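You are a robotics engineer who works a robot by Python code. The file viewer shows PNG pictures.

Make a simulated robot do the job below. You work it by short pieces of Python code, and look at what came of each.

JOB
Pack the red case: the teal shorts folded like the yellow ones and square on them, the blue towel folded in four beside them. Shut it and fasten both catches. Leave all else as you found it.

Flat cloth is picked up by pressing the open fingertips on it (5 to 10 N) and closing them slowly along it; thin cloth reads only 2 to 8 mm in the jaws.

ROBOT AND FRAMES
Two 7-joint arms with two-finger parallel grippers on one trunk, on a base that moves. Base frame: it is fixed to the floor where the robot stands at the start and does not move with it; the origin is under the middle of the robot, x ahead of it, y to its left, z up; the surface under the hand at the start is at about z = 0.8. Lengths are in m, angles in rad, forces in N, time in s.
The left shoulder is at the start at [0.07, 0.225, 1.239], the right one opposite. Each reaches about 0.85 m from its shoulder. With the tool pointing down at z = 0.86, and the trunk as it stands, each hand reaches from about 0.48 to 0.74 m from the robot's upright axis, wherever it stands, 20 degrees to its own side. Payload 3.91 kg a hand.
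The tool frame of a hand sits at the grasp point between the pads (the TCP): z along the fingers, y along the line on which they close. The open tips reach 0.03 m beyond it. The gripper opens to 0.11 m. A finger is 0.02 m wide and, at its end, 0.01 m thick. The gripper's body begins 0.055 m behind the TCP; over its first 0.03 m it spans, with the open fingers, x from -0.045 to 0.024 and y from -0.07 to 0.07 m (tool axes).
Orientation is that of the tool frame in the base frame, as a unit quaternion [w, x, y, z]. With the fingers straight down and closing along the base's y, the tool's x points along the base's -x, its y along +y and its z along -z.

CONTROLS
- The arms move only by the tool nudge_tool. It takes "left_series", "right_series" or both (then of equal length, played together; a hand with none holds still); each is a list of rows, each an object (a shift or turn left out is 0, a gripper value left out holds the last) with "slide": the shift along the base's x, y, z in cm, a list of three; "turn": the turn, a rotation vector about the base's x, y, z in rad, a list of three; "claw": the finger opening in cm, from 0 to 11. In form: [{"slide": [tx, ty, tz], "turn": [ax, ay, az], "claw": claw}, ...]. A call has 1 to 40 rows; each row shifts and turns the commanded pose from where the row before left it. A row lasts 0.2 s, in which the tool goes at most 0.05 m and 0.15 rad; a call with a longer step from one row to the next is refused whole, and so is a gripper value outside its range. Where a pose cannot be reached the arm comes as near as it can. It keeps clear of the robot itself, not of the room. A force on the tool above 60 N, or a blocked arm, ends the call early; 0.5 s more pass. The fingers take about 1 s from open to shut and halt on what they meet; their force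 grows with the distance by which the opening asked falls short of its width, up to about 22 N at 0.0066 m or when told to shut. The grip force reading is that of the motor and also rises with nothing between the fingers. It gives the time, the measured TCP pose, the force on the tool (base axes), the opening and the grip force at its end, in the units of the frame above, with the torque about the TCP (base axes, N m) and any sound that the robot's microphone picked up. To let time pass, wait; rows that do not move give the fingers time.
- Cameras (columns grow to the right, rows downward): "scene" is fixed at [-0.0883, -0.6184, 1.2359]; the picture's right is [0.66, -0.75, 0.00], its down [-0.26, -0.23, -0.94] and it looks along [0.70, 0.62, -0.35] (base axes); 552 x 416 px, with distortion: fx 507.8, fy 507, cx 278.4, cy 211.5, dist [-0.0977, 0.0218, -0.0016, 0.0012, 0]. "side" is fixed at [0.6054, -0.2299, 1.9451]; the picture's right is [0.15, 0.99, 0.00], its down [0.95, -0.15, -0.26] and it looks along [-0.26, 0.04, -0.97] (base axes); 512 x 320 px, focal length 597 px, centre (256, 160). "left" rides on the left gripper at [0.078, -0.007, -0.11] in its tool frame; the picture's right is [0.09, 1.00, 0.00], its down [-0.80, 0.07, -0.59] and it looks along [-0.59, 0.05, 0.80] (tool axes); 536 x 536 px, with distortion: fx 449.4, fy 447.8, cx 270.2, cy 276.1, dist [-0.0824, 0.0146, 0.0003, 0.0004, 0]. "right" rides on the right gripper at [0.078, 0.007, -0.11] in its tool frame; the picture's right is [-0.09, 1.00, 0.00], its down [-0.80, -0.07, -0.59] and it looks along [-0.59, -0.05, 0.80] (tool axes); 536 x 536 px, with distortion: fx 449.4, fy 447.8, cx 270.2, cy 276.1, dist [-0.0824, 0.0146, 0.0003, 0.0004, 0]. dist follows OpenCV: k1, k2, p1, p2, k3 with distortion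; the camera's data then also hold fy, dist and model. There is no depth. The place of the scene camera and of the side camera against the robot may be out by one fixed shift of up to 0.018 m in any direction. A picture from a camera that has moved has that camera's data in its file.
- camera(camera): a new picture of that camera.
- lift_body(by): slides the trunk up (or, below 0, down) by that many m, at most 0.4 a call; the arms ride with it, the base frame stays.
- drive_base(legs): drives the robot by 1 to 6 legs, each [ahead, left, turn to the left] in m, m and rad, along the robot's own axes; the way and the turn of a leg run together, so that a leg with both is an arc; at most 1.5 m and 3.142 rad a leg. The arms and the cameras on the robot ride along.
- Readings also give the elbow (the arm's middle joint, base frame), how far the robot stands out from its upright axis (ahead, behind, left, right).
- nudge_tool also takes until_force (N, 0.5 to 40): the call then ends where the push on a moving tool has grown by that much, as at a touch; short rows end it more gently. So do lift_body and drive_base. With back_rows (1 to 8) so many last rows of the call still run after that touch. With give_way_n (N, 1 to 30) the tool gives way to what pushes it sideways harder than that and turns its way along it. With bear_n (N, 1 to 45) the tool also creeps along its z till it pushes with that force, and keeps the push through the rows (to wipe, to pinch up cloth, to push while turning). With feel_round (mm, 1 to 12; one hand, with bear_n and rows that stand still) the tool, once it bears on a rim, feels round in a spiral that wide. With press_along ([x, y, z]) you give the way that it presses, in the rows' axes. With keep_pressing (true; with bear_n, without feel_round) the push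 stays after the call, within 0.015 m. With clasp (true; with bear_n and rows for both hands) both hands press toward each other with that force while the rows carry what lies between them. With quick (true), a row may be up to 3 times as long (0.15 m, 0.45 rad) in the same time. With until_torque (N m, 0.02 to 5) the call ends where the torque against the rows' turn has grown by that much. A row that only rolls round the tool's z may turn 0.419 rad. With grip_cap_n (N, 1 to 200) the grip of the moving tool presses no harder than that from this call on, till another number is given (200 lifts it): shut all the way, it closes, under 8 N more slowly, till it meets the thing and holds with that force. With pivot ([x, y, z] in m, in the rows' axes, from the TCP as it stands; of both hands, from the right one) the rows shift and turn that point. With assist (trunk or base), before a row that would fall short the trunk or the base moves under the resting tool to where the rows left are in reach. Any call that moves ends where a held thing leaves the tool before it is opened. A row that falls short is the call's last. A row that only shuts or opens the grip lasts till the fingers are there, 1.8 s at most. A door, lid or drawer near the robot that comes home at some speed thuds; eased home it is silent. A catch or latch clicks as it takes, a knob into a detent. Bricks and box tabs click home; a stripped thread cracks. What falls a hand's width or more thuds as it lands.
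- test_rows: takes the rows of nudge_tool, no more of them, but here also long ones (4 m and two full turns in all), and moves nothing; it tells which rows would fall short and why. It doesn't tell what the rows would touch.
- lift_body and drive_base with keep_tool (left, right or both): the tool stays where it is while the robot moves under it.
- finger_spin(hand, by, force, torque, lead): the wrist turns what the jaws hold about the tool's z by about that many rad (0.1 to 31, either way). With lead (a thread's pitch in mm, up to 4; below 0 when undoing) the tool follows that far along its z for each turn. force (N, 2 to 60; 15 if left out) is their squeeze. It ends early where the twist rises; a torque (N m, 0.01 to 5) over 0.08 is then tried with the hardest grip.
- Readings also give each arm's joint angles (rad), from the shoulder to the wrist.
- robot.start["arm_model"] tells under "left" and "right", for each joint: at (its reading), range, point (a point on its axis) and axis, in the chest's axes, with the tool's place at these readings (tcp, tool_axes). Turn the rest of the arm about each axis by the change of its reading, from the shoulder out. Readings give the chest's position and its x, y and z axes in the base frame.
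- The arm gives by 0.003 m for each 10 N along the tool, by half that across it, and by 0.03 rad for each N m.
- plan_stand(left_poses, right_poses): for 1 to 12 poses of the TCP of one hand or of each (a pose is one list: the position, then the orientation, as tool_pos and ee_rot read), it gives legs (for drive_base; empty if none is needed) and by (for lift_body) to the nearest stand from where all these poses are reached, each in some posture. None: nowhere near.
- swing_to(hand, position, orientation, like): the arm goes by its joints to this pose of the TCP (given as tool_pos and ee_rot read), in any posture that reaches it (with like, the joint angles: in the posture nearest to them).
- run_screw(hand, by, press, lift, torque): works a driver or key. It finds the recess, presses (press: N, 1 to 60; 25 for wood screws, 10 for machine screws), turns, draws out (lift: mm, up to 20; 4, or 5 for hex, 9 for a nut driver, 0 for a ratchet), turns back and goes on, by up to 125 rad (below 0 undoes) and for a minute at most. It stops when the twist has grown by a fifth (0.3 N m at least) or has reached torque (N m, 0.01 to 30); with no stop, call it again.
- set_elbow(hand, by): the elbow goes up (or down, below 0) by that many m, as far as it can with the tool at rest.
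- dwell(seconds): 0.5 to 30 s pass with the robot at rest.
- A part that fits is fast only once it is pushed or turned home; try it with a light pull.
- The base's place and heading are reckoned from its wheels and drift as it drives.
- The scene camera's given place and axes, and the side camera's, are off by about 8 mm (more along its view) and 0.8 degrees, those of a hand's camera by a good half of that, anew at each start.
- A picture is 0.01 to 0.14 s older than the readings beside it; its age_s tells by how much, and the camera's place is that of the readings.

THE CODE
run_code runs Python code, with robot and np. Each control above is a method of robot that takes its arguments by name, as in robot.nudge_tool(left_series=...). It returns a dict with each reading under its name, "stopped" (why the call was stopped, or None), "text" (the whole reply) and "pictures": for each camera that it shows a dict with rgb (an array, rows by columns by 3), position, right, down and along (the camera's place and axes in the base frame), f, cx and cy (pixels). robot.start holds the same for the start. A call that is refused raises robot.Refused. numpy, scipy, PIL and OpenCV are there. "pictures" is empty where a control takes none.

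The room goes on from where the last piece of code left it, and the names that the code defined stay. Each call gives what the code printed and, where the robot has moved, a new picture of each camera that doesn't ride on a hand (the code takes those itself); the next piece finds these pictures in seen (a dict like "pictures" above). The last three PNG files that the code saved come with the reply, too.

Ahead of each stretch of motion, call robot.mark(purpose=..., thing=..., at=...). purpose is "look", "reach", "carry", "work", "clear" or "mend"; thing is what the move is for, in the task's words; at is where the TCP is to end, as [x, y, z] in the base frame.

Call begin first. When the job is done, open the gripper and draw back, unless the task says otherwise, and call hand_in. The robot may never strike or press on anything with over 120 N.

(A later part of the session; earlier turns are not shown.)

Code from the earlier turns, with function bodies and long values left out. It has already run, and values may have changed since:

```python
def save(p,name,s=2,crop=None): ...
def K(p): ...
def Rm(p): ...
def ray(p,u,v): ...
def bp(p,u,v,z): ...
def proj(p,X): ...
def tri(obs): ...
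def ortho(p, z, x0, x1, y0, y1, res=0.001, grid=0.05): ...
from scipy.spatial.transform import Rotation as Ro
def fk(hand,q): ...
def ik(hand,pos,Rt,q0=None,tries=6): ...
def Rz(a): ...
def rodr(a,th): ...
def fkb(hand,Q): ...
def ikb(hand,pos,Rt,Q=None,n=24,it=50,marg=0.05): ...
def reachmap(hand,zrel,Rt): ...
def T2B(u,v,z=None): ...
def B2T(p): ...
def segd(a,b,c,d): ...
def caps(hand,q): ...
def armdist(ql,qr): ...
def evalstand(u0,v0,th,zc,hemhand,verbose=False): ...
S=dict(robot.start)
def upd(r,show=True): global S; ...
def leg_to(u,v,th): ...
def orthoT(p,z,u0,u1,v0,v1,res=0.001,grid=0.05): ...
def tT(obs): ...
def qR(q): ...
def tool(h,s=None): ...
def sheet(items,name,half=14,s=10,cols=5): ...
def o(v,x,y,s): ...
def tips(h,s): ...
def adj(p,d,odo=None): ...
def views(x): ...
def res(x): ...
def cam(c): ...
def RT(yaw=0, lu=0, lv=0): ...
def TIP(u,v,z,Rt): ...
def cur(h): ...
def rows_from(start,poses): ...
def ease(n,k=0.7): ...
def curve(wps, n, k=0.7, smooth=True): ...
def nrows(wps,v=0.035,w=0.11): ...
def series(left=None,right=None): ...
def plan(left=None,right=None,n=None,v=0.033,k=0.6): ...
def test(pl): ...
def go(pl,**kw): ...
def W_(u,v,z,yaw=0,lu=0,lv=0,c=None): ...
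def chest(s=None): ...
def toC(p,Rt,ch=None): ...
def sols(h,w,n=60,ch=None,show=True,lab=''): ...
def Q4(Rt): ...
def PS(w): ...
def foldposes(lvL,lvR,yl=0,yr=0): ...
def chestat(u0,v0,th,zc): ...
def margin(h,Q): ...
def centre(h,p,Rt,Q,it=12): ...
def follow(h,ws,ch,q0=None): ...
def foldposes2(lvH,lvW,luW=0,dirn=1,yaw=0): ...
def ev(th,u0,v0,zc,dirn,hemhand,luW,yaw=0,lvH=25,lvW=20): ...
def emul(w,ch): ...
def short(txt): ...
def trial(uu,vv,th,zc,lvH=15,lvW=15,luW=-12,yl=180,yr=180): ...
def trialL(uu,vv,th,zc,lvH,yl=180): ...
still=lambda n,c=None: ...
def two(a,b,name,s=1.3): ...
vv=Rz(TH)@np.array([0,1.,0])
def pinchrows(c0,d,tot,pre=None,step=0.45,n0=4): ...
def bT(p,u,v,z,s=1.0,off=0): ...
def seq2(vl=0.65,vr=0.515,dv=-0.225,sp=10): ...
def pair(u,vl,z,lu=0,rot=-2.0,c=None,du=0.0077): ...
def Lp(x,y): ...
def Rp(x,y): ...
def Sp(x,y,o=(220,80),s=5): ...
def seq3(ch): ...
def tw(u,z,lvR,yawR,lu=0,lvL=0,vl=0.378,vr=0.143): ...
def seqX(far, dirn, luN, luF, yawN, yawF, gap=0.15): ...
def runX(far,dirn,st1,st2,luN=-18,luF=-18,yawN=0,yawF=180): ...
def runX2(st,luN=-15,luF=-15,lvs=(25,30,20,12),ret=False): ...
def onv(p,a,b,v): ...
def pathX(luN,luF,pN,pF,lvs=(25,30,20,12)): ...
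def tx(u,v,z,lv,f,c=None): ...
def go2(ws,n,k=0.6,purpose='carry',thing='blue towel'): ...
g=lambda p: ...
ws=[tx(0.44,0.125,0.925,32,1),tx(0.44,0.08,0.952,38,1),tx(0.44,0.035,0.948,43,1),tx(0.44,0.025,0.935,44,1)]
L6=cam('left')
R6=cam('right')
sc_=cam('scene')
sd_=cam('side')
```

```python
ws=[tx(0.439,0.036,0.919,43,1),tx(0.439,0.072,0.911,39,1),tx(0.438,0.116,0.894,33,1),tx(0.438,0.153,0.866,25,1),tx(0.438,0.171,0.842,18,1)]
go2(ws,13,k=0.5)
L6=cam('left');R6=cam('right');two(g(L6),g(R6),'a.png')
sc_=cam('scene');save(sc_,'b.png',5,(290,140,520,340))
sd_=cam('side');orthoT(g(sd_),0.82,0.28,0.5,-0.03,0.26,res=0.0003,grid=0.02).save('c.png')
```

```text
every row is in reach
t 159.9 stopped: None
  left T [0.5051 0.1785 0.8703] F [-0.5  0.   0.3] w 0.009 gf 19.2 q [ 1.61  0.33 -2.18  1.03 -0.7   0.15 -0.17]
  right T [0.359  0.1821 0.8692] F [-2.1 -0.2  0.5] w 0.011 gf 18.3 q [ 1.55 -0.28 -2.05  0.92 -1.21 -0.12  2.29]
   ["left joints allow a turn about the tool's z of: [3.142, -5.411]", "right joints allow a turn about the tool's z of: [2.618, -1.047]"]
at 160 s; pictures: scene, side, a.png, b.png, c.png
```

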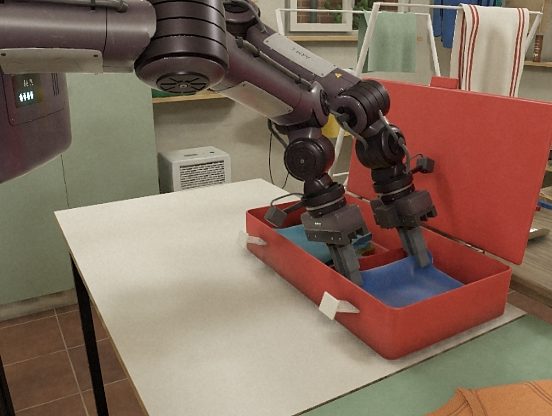

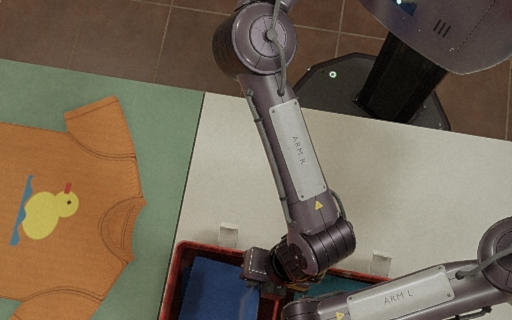

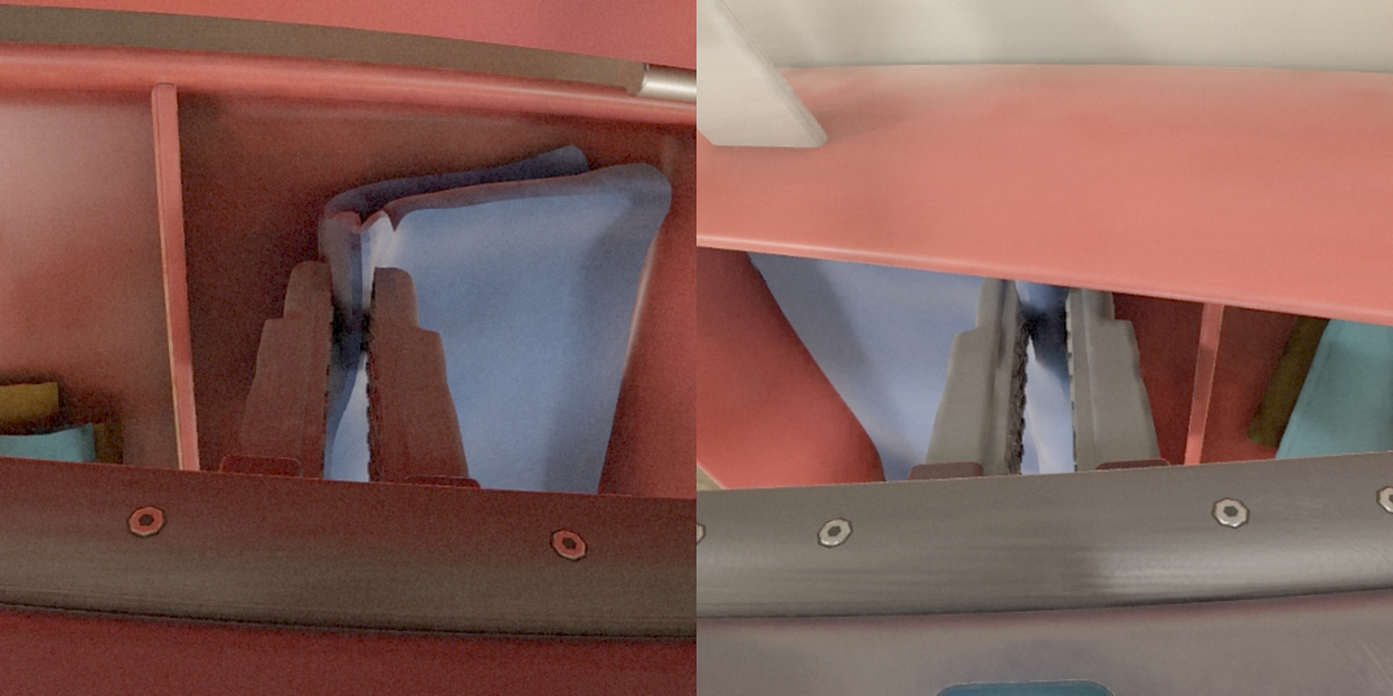

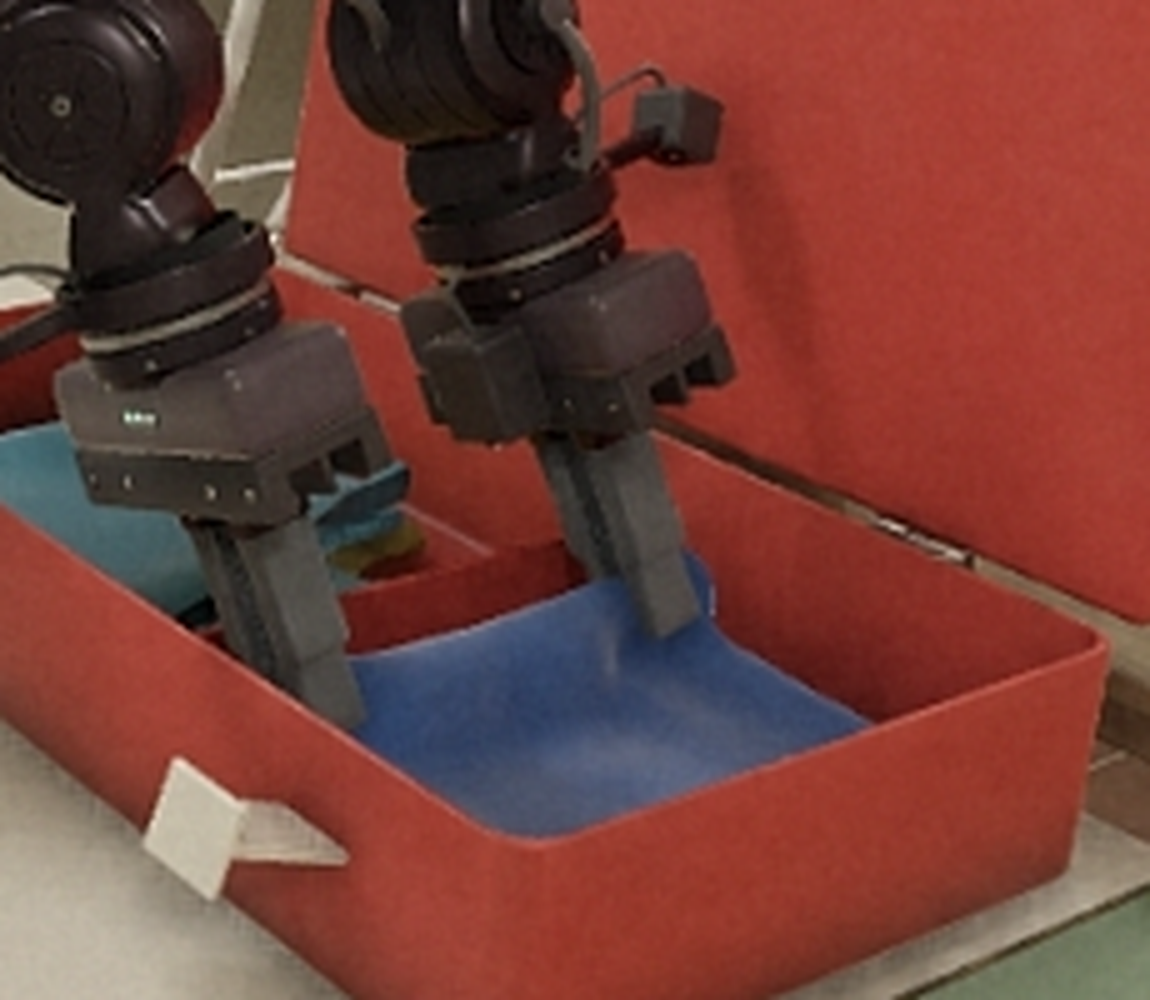

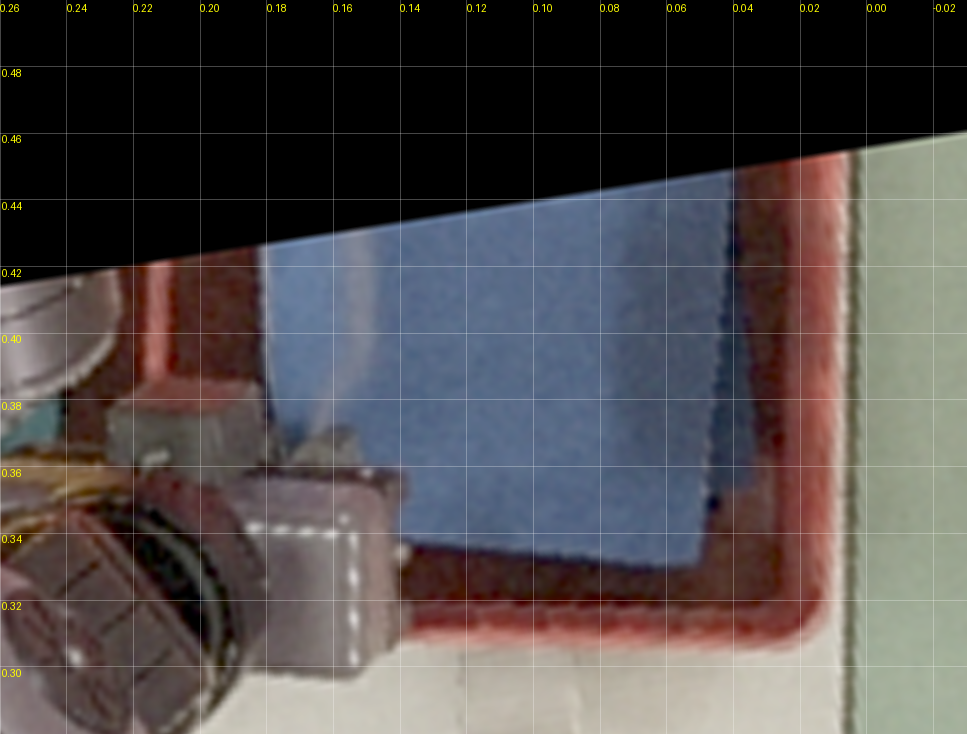

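```python
seq=[tx(0.438,0.172,0.838,16,1,c=2.6)]*3+[tx(0.438,0.173,0.846,14,1),tx(0.438,0.176,0.86,12,1),tx(0.437,0.181,0.88,10,1),tx(0.434,0.183,0.91,8,1),tx(0.428,0.178,0.94,6,1),tx(0.42,0.168,0.965,5,1),tx(0.413,0.16,0.98,5,1)]
pl={'left':[w[0] for w in seq],'right':[w[1] for w in seq]};r=test(pl)
if 'every row' in r['text']:
    robot.mark(purpose='clear',thing='blue towel',at=list(seq[-1][1][0]));go(pl)
L6=cam('left');R6=cam('right');two(g(L6),g(R6),'a.png')
sc_=cam('scene');save(sc_,'b.png',5,(270,170,520,350))
orthoT(g(L6),0.818,0.28,0.6,0.0,0.32,res=0.0004,grid=0.02).save('c.png')
```

```text
every row is in reach
t 163.0 stopped: None
  left T [0.4784 0.1622 1.0087] F [-0.5  0.   1. ] w 0.026 gf 0.0 q [ 1.86  0.15 -2.12  0.97 -1.17  0.29 -0.17]
  right T [0.3322 0.1641 1.0095] F [-0.7 -0.2  0. ] w 0.026 gf 0.1 q [ 1.87  0.04 -1.9   1.34 -1.24  0.15  2.34]
   ["left joints allow a turn about the tool's z of: [3.142, -3.491]", "right joints allow a turn about the tool's z of: [0.698, -2.793]"]
at 163 s; pictures: scene, side, a.png, b.png, c.png
```

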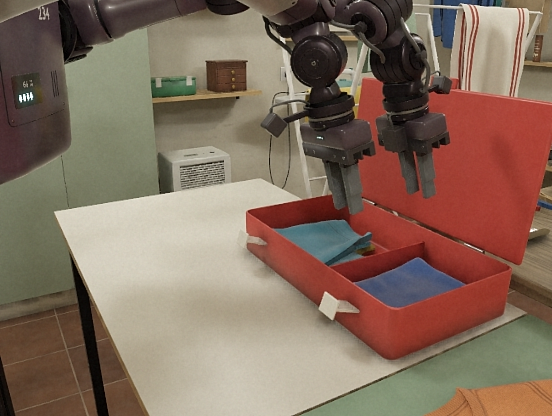

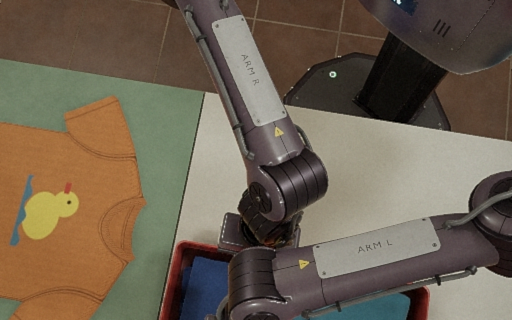

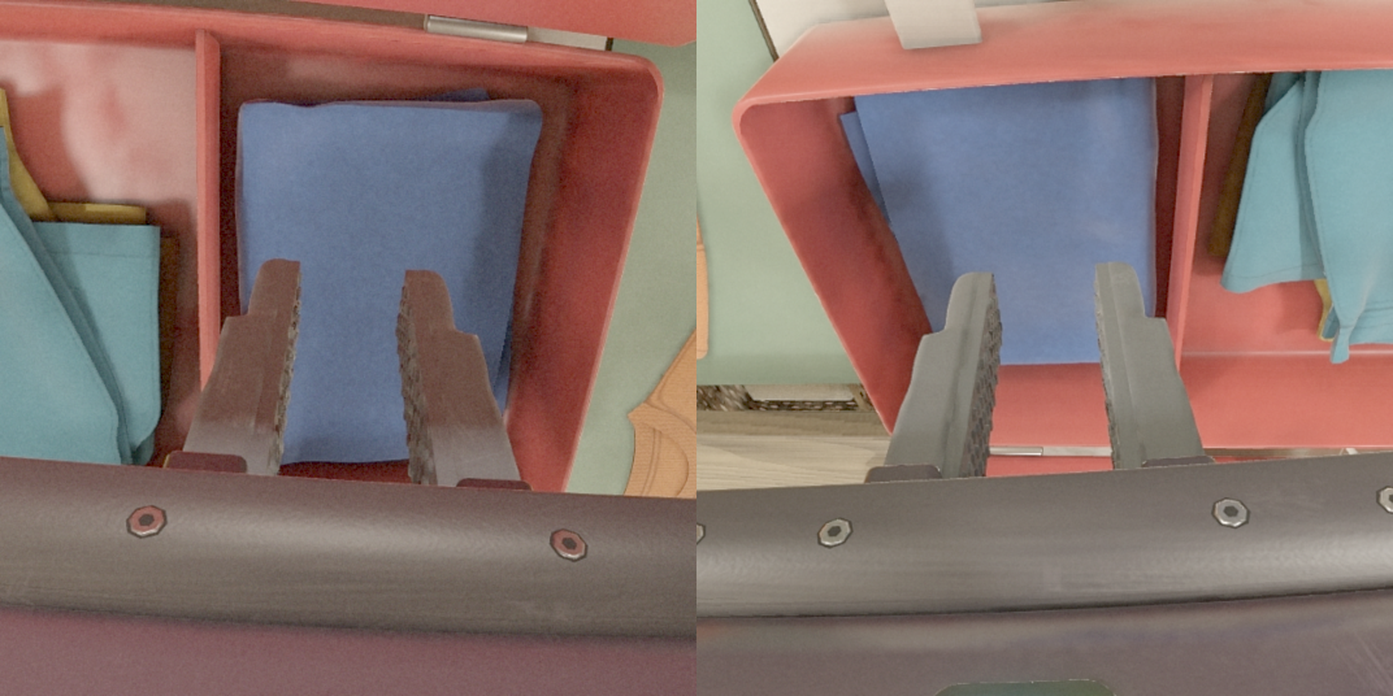

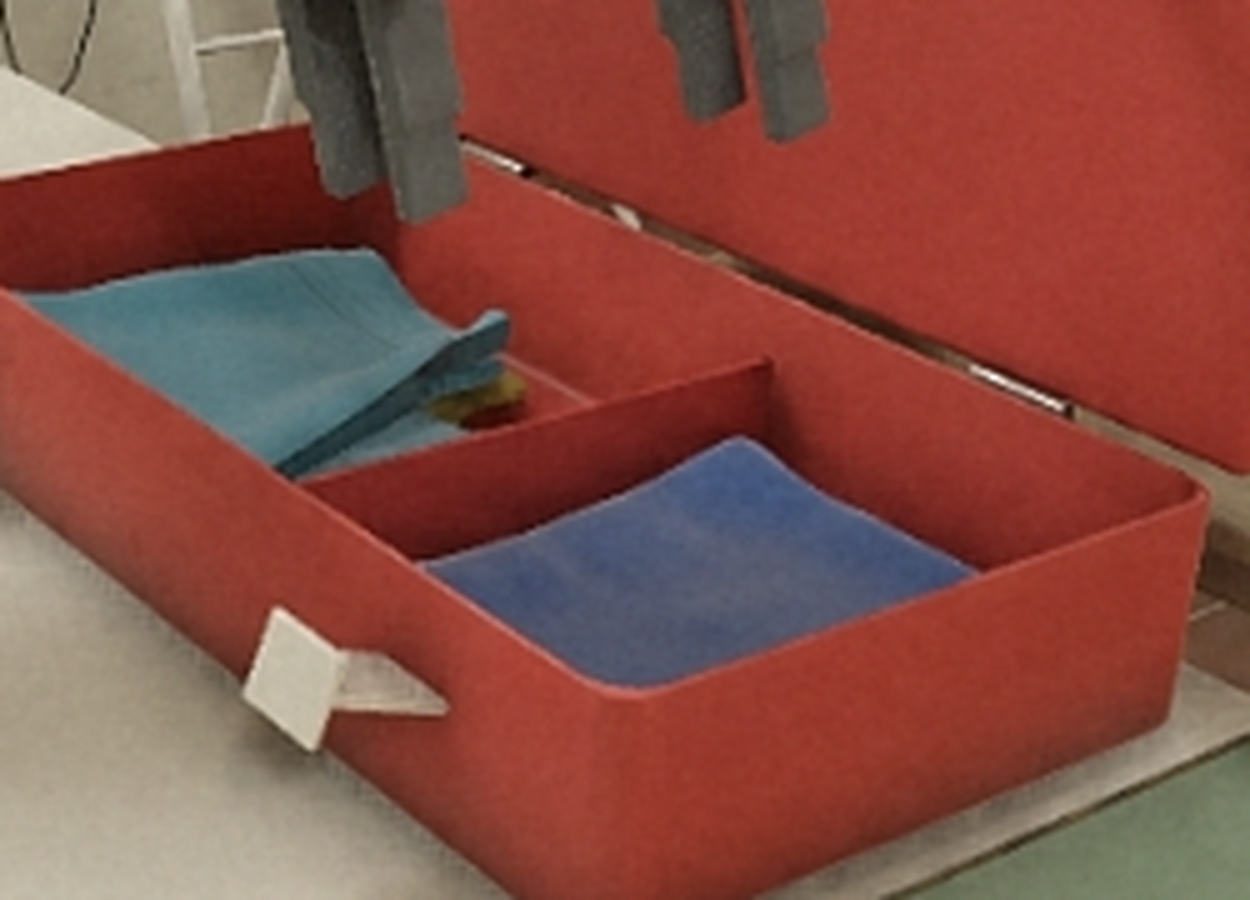

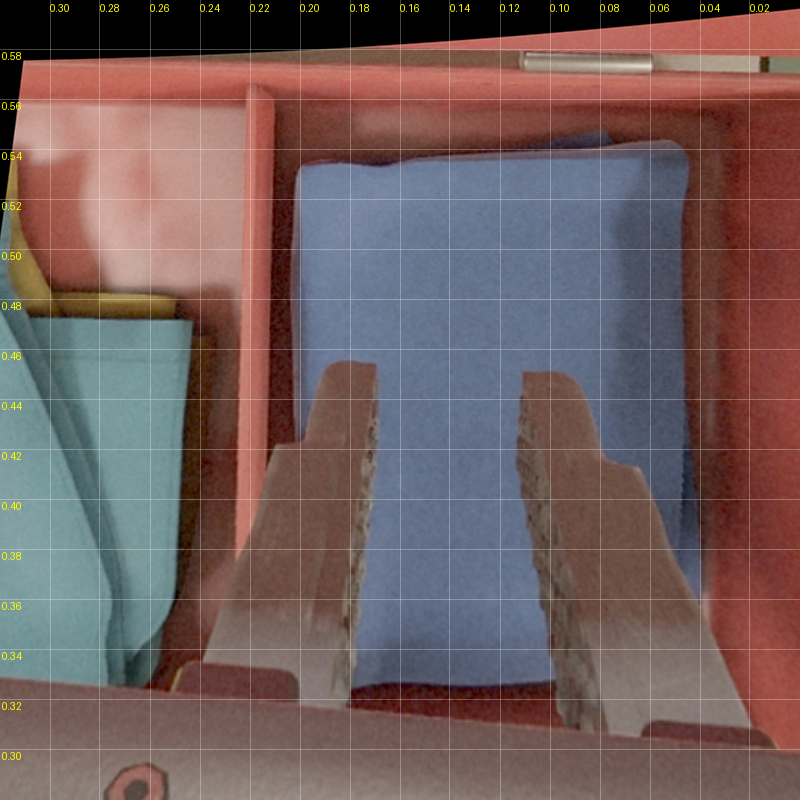

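```python
L4,R4=L6,R6
o5=dict(o=(270,170),s=5)
print('barrel in',tT([Lp(428,24),Rp(1043,451)]),tT([Lp(428,24),Rp(1043,451),Sp(970,369,**o5)]))
print('barrel out',tT([Lp(527,35),Sp(1070,410,**o5)]))
print('divider back top',tT([Lp(201,32),Sp(768,358,**o5)]))
print('rim BR corner',tT([Lp(655,66),Sp(1205,486,**o5)]))
print('rim FR corner',tT([Rp(738,108),Sp(625,692,**o5)]))
def lidpose(phi,p,h,H=(0.578,0.880),Rt=0.272,off=0.004,t=0.006,v=0.252,slack=0.012,yaw=270):
    f=np.radians(phi);e=np.array([-np.cos(f),np.sin(f)]);n=np.array([np.sin(f),np.cos(f)])
    al=np.radians(phi-90+p);d=np.array([np.sin(np.radians(p)),-np.cos(np.radians(p))])
    E=np.array(H)+Rt*e+off*n            # tab's end, mid-plane
    mid=E-e*(h/np.cos(al))/2            # middle of the part inside the jaws
    tip=mid+d*h/2
    gap=h*abs(np.tan(al))+t/np.cos(al)+slack
    return W_(tip[0],v,tip[1],yaw,-p,0,round(float(gap*100),1))
for p0 in (35,45,55):
    ps=[W_(0.45,0.22,1.08,225,-25),W_(0.56,0.252,1.19,270,-p0)]+[lidpose(ph,p,0.014) for ph,p in [(98,p0),(80,p0),(60,45),(40,52),(20,60),(0,66)]]
    rr=[W_(0.22,0.10,0.98,90,-20),W_(0.17,0.08,0.90,180,-45)];rr+=[rr[-1]]*(len(ps)-2)
    print(p0);test({'left':ps,'right':rr})
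```

```text
barrel in (array([0.5643, 0.1263, 0.8903]), [0.0003, 0.0003]) (array([0.5682, 0.1236, 0.8838]), [0.003, 0.0039, 0.0035])
barrel out (array([0.567 , 0.081 , 0.8814]), [0.0029, 0.0029])
divider back top (array([0.5631, 0.2117, 0.8543]), [0.0035, 0.0035])
rim BR corner (array([0.5602, 0.0222, 0.8795]), [0.0021, 0.0021])
rim FR corner (array([0.3215, 0.0278, 0.8801]), [0.0004, 0.0004])
35
left hand would fall short: row 8 (row 8: the arm would meet the robot's body; short by 0.093 m and 0.105 rad; another posture of the arm reaches the last pose; with assist the robot looks for a place from which the rows are in reach)
45
left hand would fall short: row 8 (row 8: the arm would meet the robot's body; short by 0.094 m and 0.105 rad; another posture of the arm reaches the last pose; with assist the robot looks for a place from which the rows are in reach)
55
left hand would fall short: row 8 (row 8: the arm would meet the robot's body; short by 0.091 m and 0.105 rad; another posture of the arm reaches the last pose; with assist the robot looks for a place from which the rows are in reach)
at 163 s; pictures: scene, side
```

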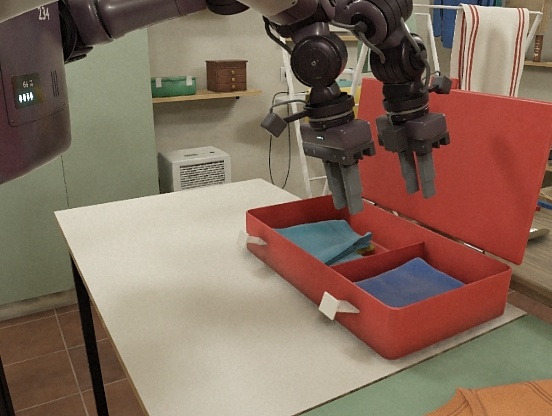

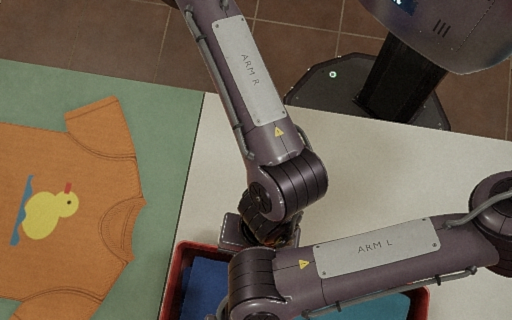

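```python
def WB(u,v,z,p,beta,c=None,yaw=270):
    Rt=RT(yaw,-p,0);ax=Rt[:,1]
    for s in (1,-1):
        R2=Ro.from_rotvec(ax*np.radians(beta)*s).as_matrix()@Rt
        if (-R2[:,2])@vv*np.sign(beta)>=0:break
    return (TIP(u,v,z,R2),R2,c)
LG=dict(H=(0.567,0.885),Rt=0.272,off=0.004,t=0.006,v=0.252)
def lidpose(phi,p,h,beta=20,slack=0.012):
    H,Rt,off,t,v=[LG[k] for k in('H','Rt','off','t','v')]
    f=np.radians(phi);e=np.array([-np.cos(f),np.sin(f)]);n=np.array([np.sin(f),np.cos(f)])
    al=np.radians(phi-90+p);d=np.array([np.sin(np.radians(p)),-np.cos(np.radians(p))])
    E=np.array(H)+Rt*e+off*n;mid=E-e*(h/np.cos(al))/2;tip=mid+d*h/2
    gap=h*abs(np.tan(al))+t/np.cos(al)+slack
    return WB(tip[0],v,tip[1],p,beta,round(float(gap*100),1))
for p0,p1,beta in [(35,55,15),(35,62,20),(35,66,28)]:
    ps=[W_(0.45,0.22,1.08,225,-25),WB(0.56,0.252,1.19,p0,beta)]+[lidpose(ph,p0+(p1-p0)*(1-ph/100),0.014,beta) for ph in (100,80,60,40,20,0)]
    rr=[W_(0.22,0.10,0.98,90,-20),W_(0.17,0.08,0.90,180,-45)];rr+=[rr[-1]]*(len(ps)-2)
    print(p0,p1,beta);test({'left':ps,'right':rr})
```

```text
35 55 15
every row is in reach
35 62 20
left hand would fall short: row 8 (row 8: joint 3, 5 at its end (1 is at the shoulder); short by 0.021 m and 0.035 rad; another posture of the arm reaches the last pose; with assist the robot looks for a place from which the rows are in reach)
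35 66 28
left hand would fall short: row 8 (row 8: joint 3, 5 at its end (1 is at the shoulder); short by 0.058 m and 0.07 rad; another posture of the arm reaches the last pose; with assist the robot looks for a place from which the rows are in reach)
at 163 s; pictures: scene, side
```

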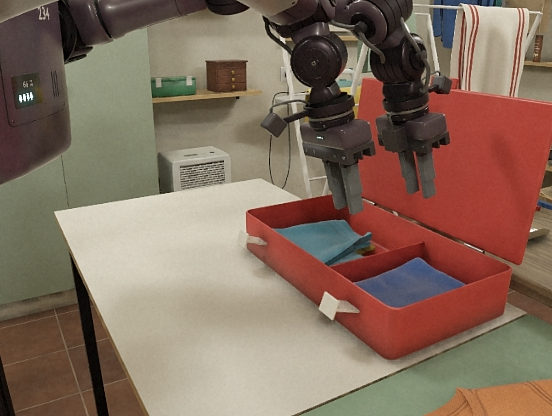

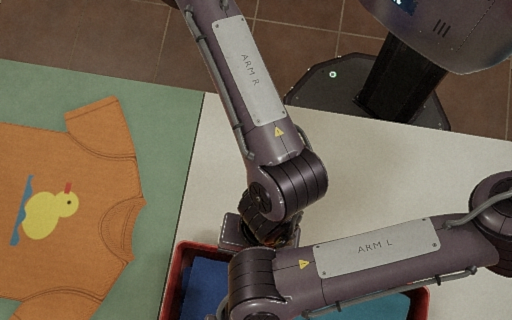

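```python
lL=[W_(0.455,0.21,1.08,225,-24,c=4),WB(0.53,0.245,1.17,33,10,4),WB(0.588,0.252,1.185,35,12,4)]
lR=[W_(0.24,0.12,0.98,70,-20,c=2.6),W_(0.17,0.09,0.90,180,-45,c=2.6)]
pl=plan(left=lL,right=lR);print(len(pl['left']));r=test(pl)
if 'every row' in r['text']:
    robot.mark(purpose='reach',thing='red case lid',at=list(lL[-1][0]));go(pl)
L7=cam('left');R7=cam('right');two(L7,R7,'a.png')
sc_=cam('scene');save(sc_,'b.png',5,(330,0,552,170))
```

```text
34
every row is in reach
t 171.0 stopped: None
  left T [0.5714 0.2579 1.2095] F [-1.9  0.2  1. ] w 0.04 gf 0.1 q [ 2.22  0.49 -2.09  1.2  -1.18  0.1   1.19]
  right T [0.1497 0.09   0.9209] F [-2.3 -1.7  1. ] w 0.026 gf 0.1 q [ 1.59  1.1  -2.17  2.3  -0.26 -0.65 -1.45]
   ["left joints allow a turn about the tool's z of: [4.363, -1.92]", "right joints allow a turn about the tool's z of: [4.538, -1.571]"]
at 171 s; pictures: scene, side, a.png, b.png
```

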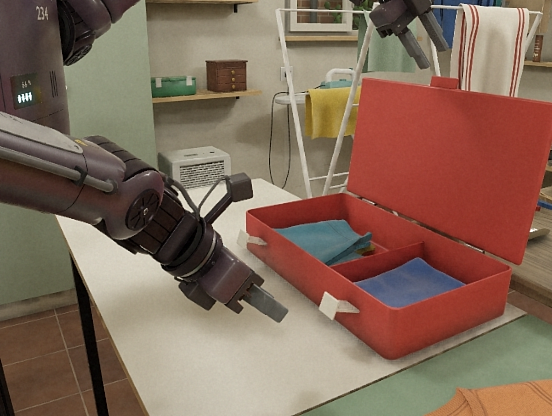

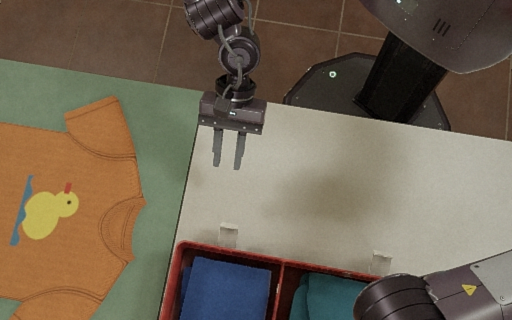

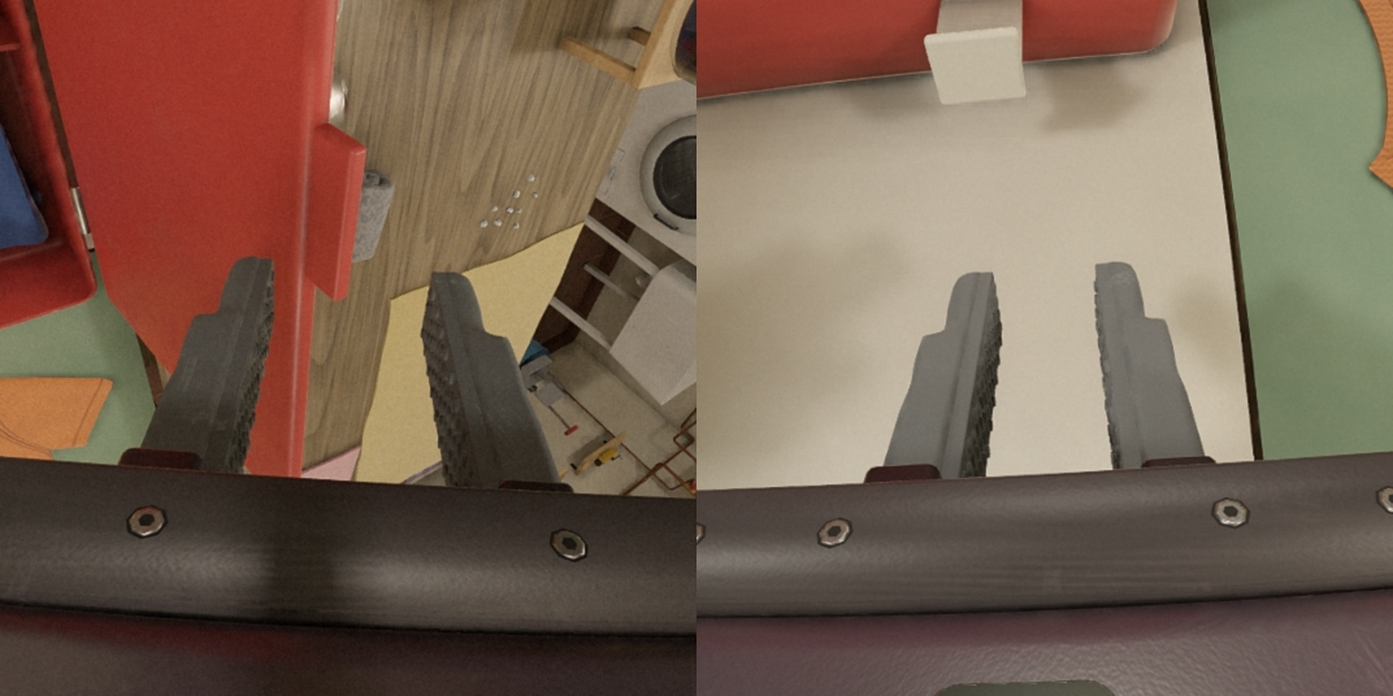

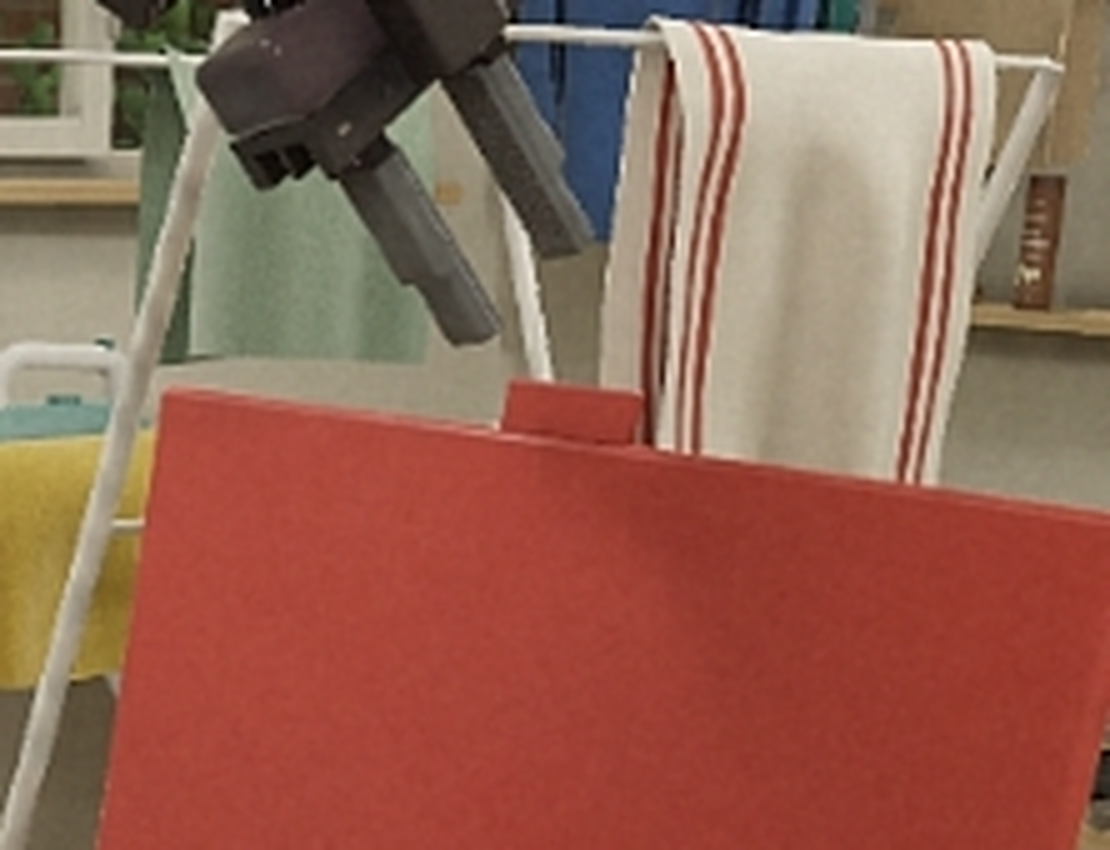

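```python
pt=proj(sc_,tips('left',S));print(pt.round(1),'seen (443.2,49.6),(424.6,67.2)')
print(proj(sc_,tips('right',S)).round(1))
seen_=np.array([[443.2,49.6],[424.6,67.2]])
pt=pt[np.argsort(-pt[:,0])];dpx=(seen_-pt).mean(0);print(dpx)
L4,R4=L7,R7
def Sq(x,y):return (sc_,330+x/5-0.4-dpx[0],y/5-0.4-dpx[1])
print('tab top L',tT([Lp(356,150),Sq(512,381)]))
print('tab top R',tT([Lp(336,298),Sq(637,393)]))
print('tab base L',tT([Lp(316,127),Sq(502,428)]))
print('tab base R',tT([Lp(306,279),Sq(630,442)]))
print('lid BR',tT([Lp(104,297),(sc_,330+950/5-0.4-dpx[0],60+1022/5-0.4-dpx[1])]))
save(L7,'a.png',6,(180,70,330,260))
```

```text
[[440.2  47.8]
 [422.5  65.1]] seen (443.2,49.6),(424.6,67.2)
[[280.9 311.8]
 [266.7 299.1]]
[2.51012356 1.92816351]
tab top L (array([0.6083, 0.2727, 1.1536]), [0.0003, 0.0003])
tab top R (array([0.607 , 0.2143, 1.1535]), [0.0013, 0.0013])
tab base L (array([0.6051, 0.2728, 1.1368]), [0.0004, 0.0004])
tab base R (array([0.604 , 0.2125, 1.1373]), [0.001, 0.001])
lid BR (array([0.5684, 0.0192, 0.8868]), [0.003, 0.003])
at 171 s; pictures: a.png
```

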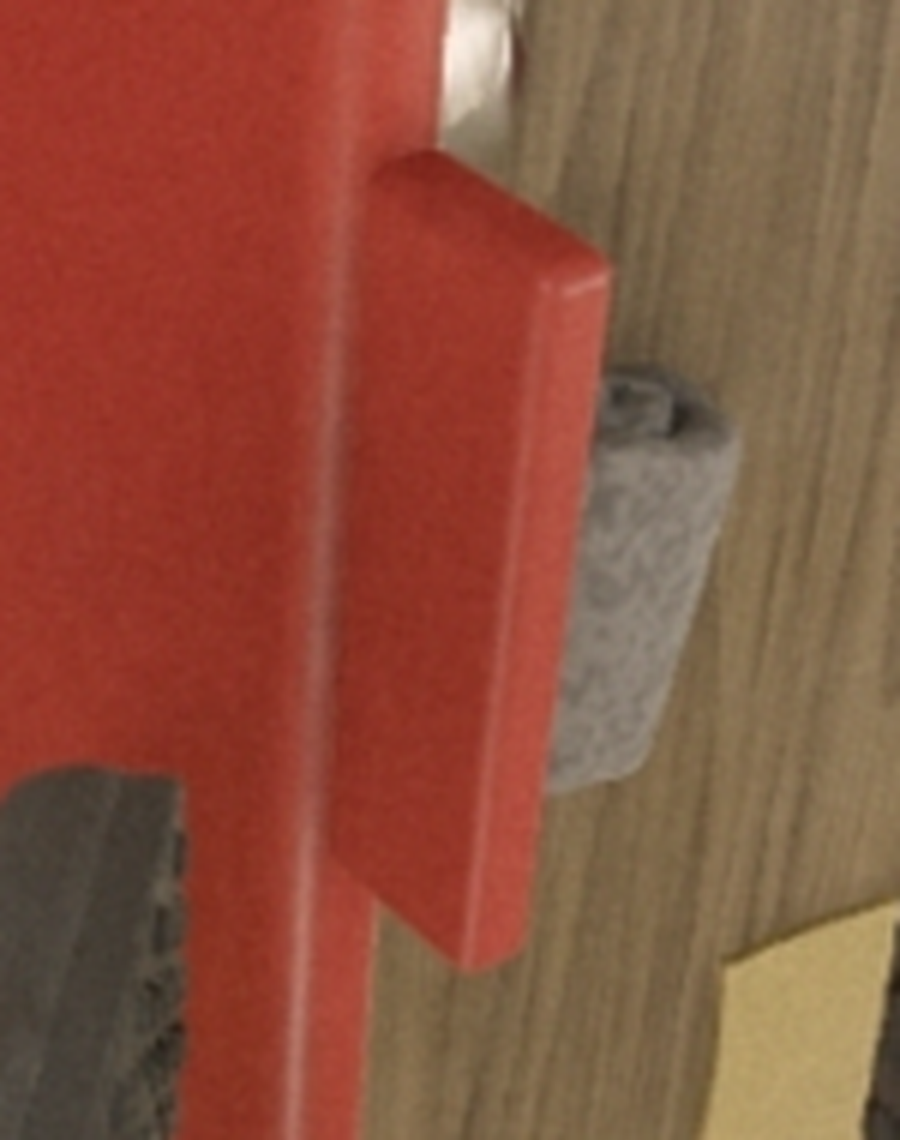

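```python
LG=dict(H=(0.566,0.885),Rt=0.2712,off=0.006,t=0.005,v=0.2435)
pfun=lambda ph:35+20*(1-ph/98.)
w0=lidpose(97.2,35,0.016,12,slack=0.018)
app=curve([cur('left'),w0],4)
arc=[];last=w0[2]
for ph in 97.2-(97.2-45)*ease(13,0.5):
    w=lidpose(ph,pfun(ph),0.015,12,slack=0.015);c=w[2] if abs(w[2]-last)>=0.4 else last;last=c
    arc.append((w[0],w[1],c))
print([a[2] for a in app+arc])
pl={'left':app+arc};r=test(pl)
if 'every row' in r['text']:
    robot.mark(purpose='work',thing='red case lid',at=list(arc[-1][0]));go(pl)
L7=cam('left');save(L7,'a.png',1.8)
sc_=cam('scene');save(sc_,'b.png',3.5,(230,20,552,330))
```

```text
[3.9, 3.9, 3.9, 3.9, 3.4, 3.4, 3.4, 3.4, 2.9, 2.9, 2.9, 2.4, 2.4, 2.4, 2.4, 2.4, 2.4]
every row is in reach
t 175.3 stopped: None
  left T [0.3679 0.2494 1.0907] F [-2.9  0.6  1.7] w 0.0246 gf 0.8 q [ 2.22  0.44 -2.09  2.06 -1.31 -0.39  2.03]
  right T [0.1491 0.0899 0.9212] F [-1.7 -2.1  1. ] w 0.026 gf 0.1 q [ 1.59  1.1  -2.17  2.3  -0.26 -0.65 -1.45]
   ["left joints allow a turn about the tool's z of: [5.236, -1.047]"]
at 175 s; pictures: scene, side, a.png, b.png
```

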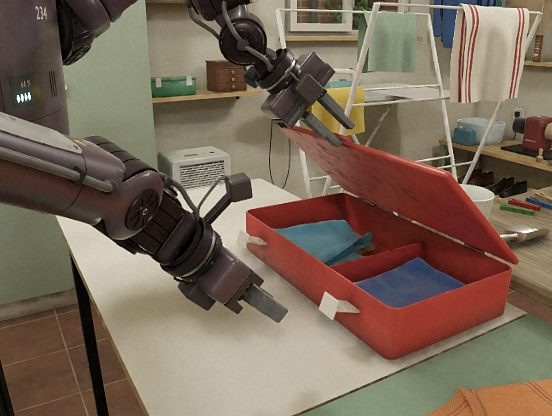

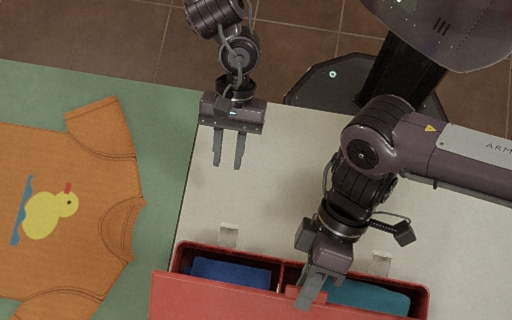

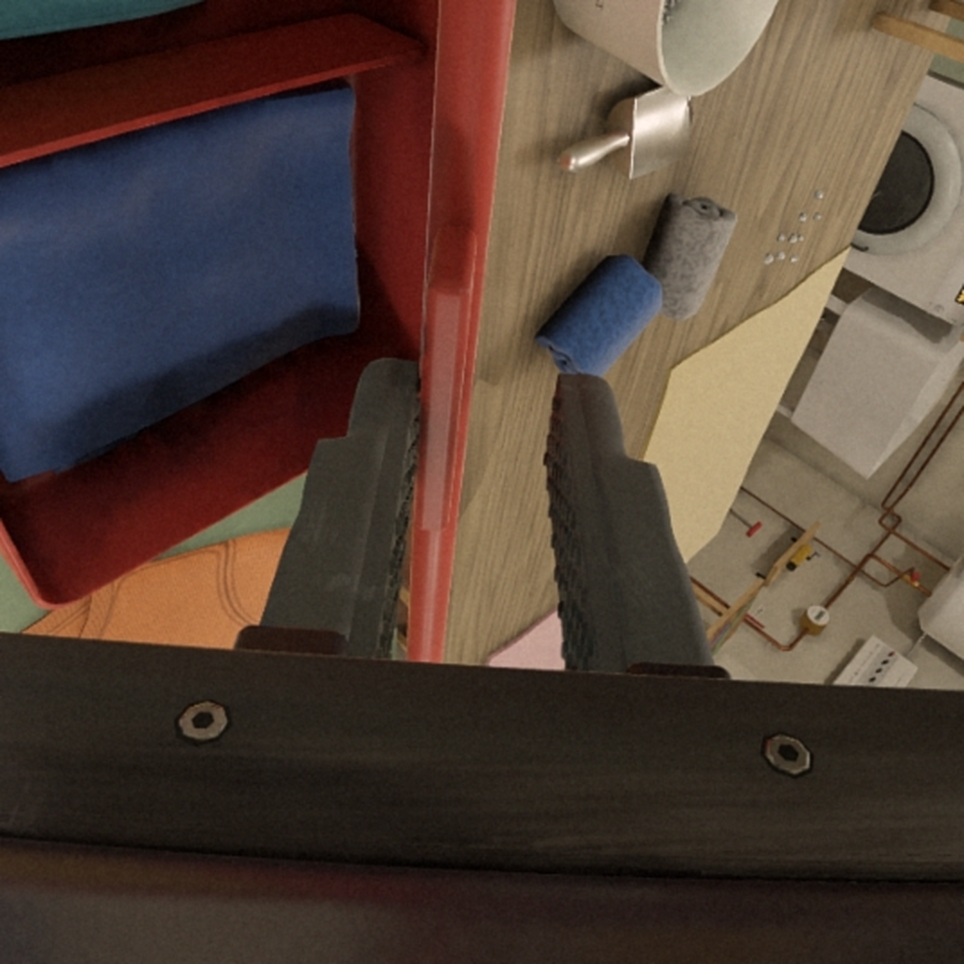

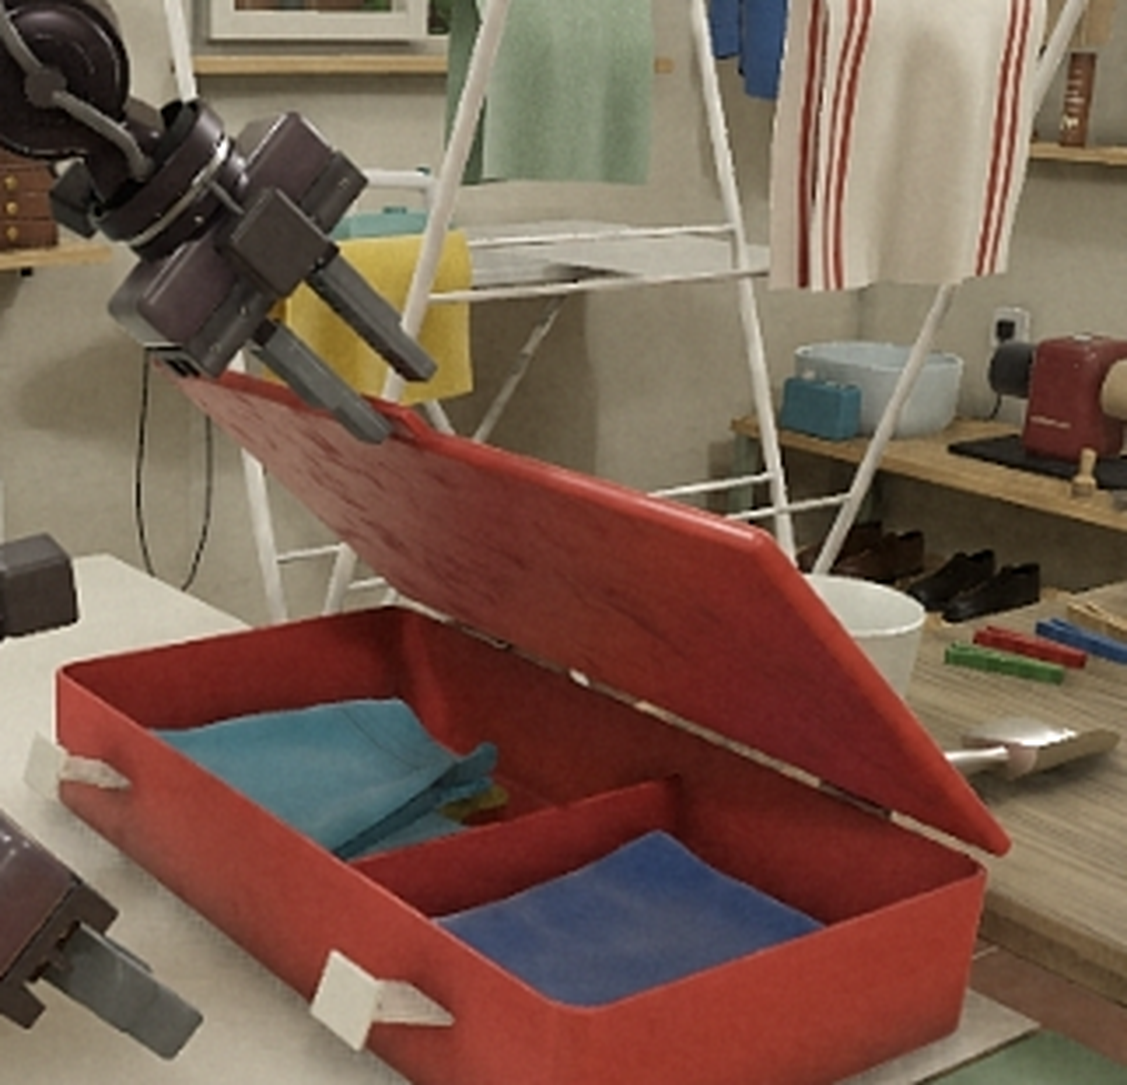

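```python
import inspect
print({k:v for k,v in S.items() if k not in('pictures','text')})
sc_=cam('scene'); sd_=cam('side'); L4=cam('left'); R4=cam('right')
save(sc_,'a_sc.png',2); save(sd_,'a_sd.png',2); two(L4,R4,'a_two.png')
```

```text
{'stopped': None, 'time': 175.3, 'left_tool_pos': [0.587, -0.1365, 1.0907], 'left_ee_rot': [0.37, 0.765, 0.505, 0.149], 'left_force': [-2.9, 0.6, 1.7], 'left_moment': [0.23, 0.03, 0.02], 'left_gripper_width': 0.0246, 'left_gripper_force': 0.8, 'left_joint angles': [2.22, 0.443, -2.094, 2.061, -1.311, -0.389, 2.028], 'left_elbow': [0.588, 0.177, 1.398], 'right_tool_pos': [0.3296, -0.2206, 0.9212], 'right_ee_rot': [0.058, 0.912, -0.149, 0.377], 'right_force': [-1.7, -2.1, 1.0], 'right_moment': [0.58, -0.06, 0.43], 'right_gripper_width': 0.026, 'right_gripper_force': 0.1, 'right_joint angles': [1.59, 1.098, -2.171, 2.3, -0.255, -0.648, -1.449], 'right_elbow': [-0.091, -0.293, 1.229], 'trunk travel left (down, up)': [-0.733, 0.207], 'robot x, y, heading': [0.1368, 0.1877, -0.871], 'stands out': [0.58, 0.26, 0.41, 0.56], 'chest position': [0.1396, 0.1843, 1.2376], 'chest axes': [[0.642, -0.7667, -0.0034], [0.7667, 0.642, 0.0009], [0.0015, -0.0032, 1.0]], 'arm_model': {'left': {'at': [2.60176, 0.12043, -2.11831, 2.23873, -0.6353, 0.5894, -2.59583], 'range': [[-1.15192, 2.96706], [-0.40143, 2.56563], [-2.56563, 2.56563], [0.03491, 2.51327], [-1.46608, 1.46608], [-2.00713, 2.00713], [-3.00197, 3.00197]], 'point': [[0.0666, 0.1572, 0.0001], [0.0666, 0.2272, 0.0], [0.1123, 0.2382, 0.0767], [0.229, 0.2468, 0.2523], [0.2653, 0.027, 0.0734], [0.3012, 0.0052, 0.0113], [0.3015, 0.0051, -0.0437]], 'axis': [[0.0, -1.0, 0.0018], [-0.8592, 0.0009, 0.5117], [-0.508, -0.1217, -0.8527], [0.7016, 0.5159, -0.4915], [-0.7083, 0.4297, -0.56], [0.5185, 0.8551,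 0.0002], [-0.0044, 0.0024, 1.0]], 'slides': [False, False, False, False, False, False, False], 'tcp': [0.3021, 0.0047, -0.1787], 'tool_axes': [[-1.0, -0.0006, -0.0044], [-0.0006, 1.0, -0.0025], [0.0044, -0.0024, -1.0]]}, 'right': {'at': [0.06894, 2.16159, -0.09844, 2.12023, -1.22051, 0.48555, 2.15688], 'range': [[-1.15192, 2.96706], [-0.40143, 2.56563], [-2.56563, 2.56563], [0.03491, 2.51327], [-1.46608, 1.46608], [-2.00713, 2.00713], [-3.00197, 3.00197]], 'point': [[0.0666, -0.1528, 0.0007], [0.0666, -0.2228, 0.0008], [0.063, -0.2974, 0.0509], [0.0746, -0.4727, 0.1677], [0.333, -0.3773, 0.0918], [0.3527, -0.4065, 0.0256], [0.3529, -0.4066, -0.0294]], 'axis': [[0.0, -1.0, 0.0018], [-0.9974, -0.0001, -0.0716], [-0.0399, -0.8295, 0.5571], [0.0388, 0.5558, 0.8304], [0.4873, -0.736, 0.4699], [0.8327, 0.5537, 0.0036], [0.005, -0.0011, -1.0]], 'slides': [False, False, False, False, False, False, False], 'tcp': [0.3536, -0.4067, -0.1644], 'tool_axes': [[-1.0, -0.0007, -0.005], [-0.0007, 1.0, -0.0011], [0.005, -0.0011, -1.0]]}}, "left joints allow a turn about the tool's z of": [5.236, -1.047], "right joints allow a turn about the tool's z of": [4.538, -1.571], 'left_mean force': [-0.28, 0.49, 7.04], 'right_mean force': [-1.88, -1.1, 6.14], 'stopped in row 15 (left hand)': 'the held thing left the tool; the commanded pose is now the measured one'}
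at 175 s; pictures: a_sc.png, a_sd.png, a_two.png
```

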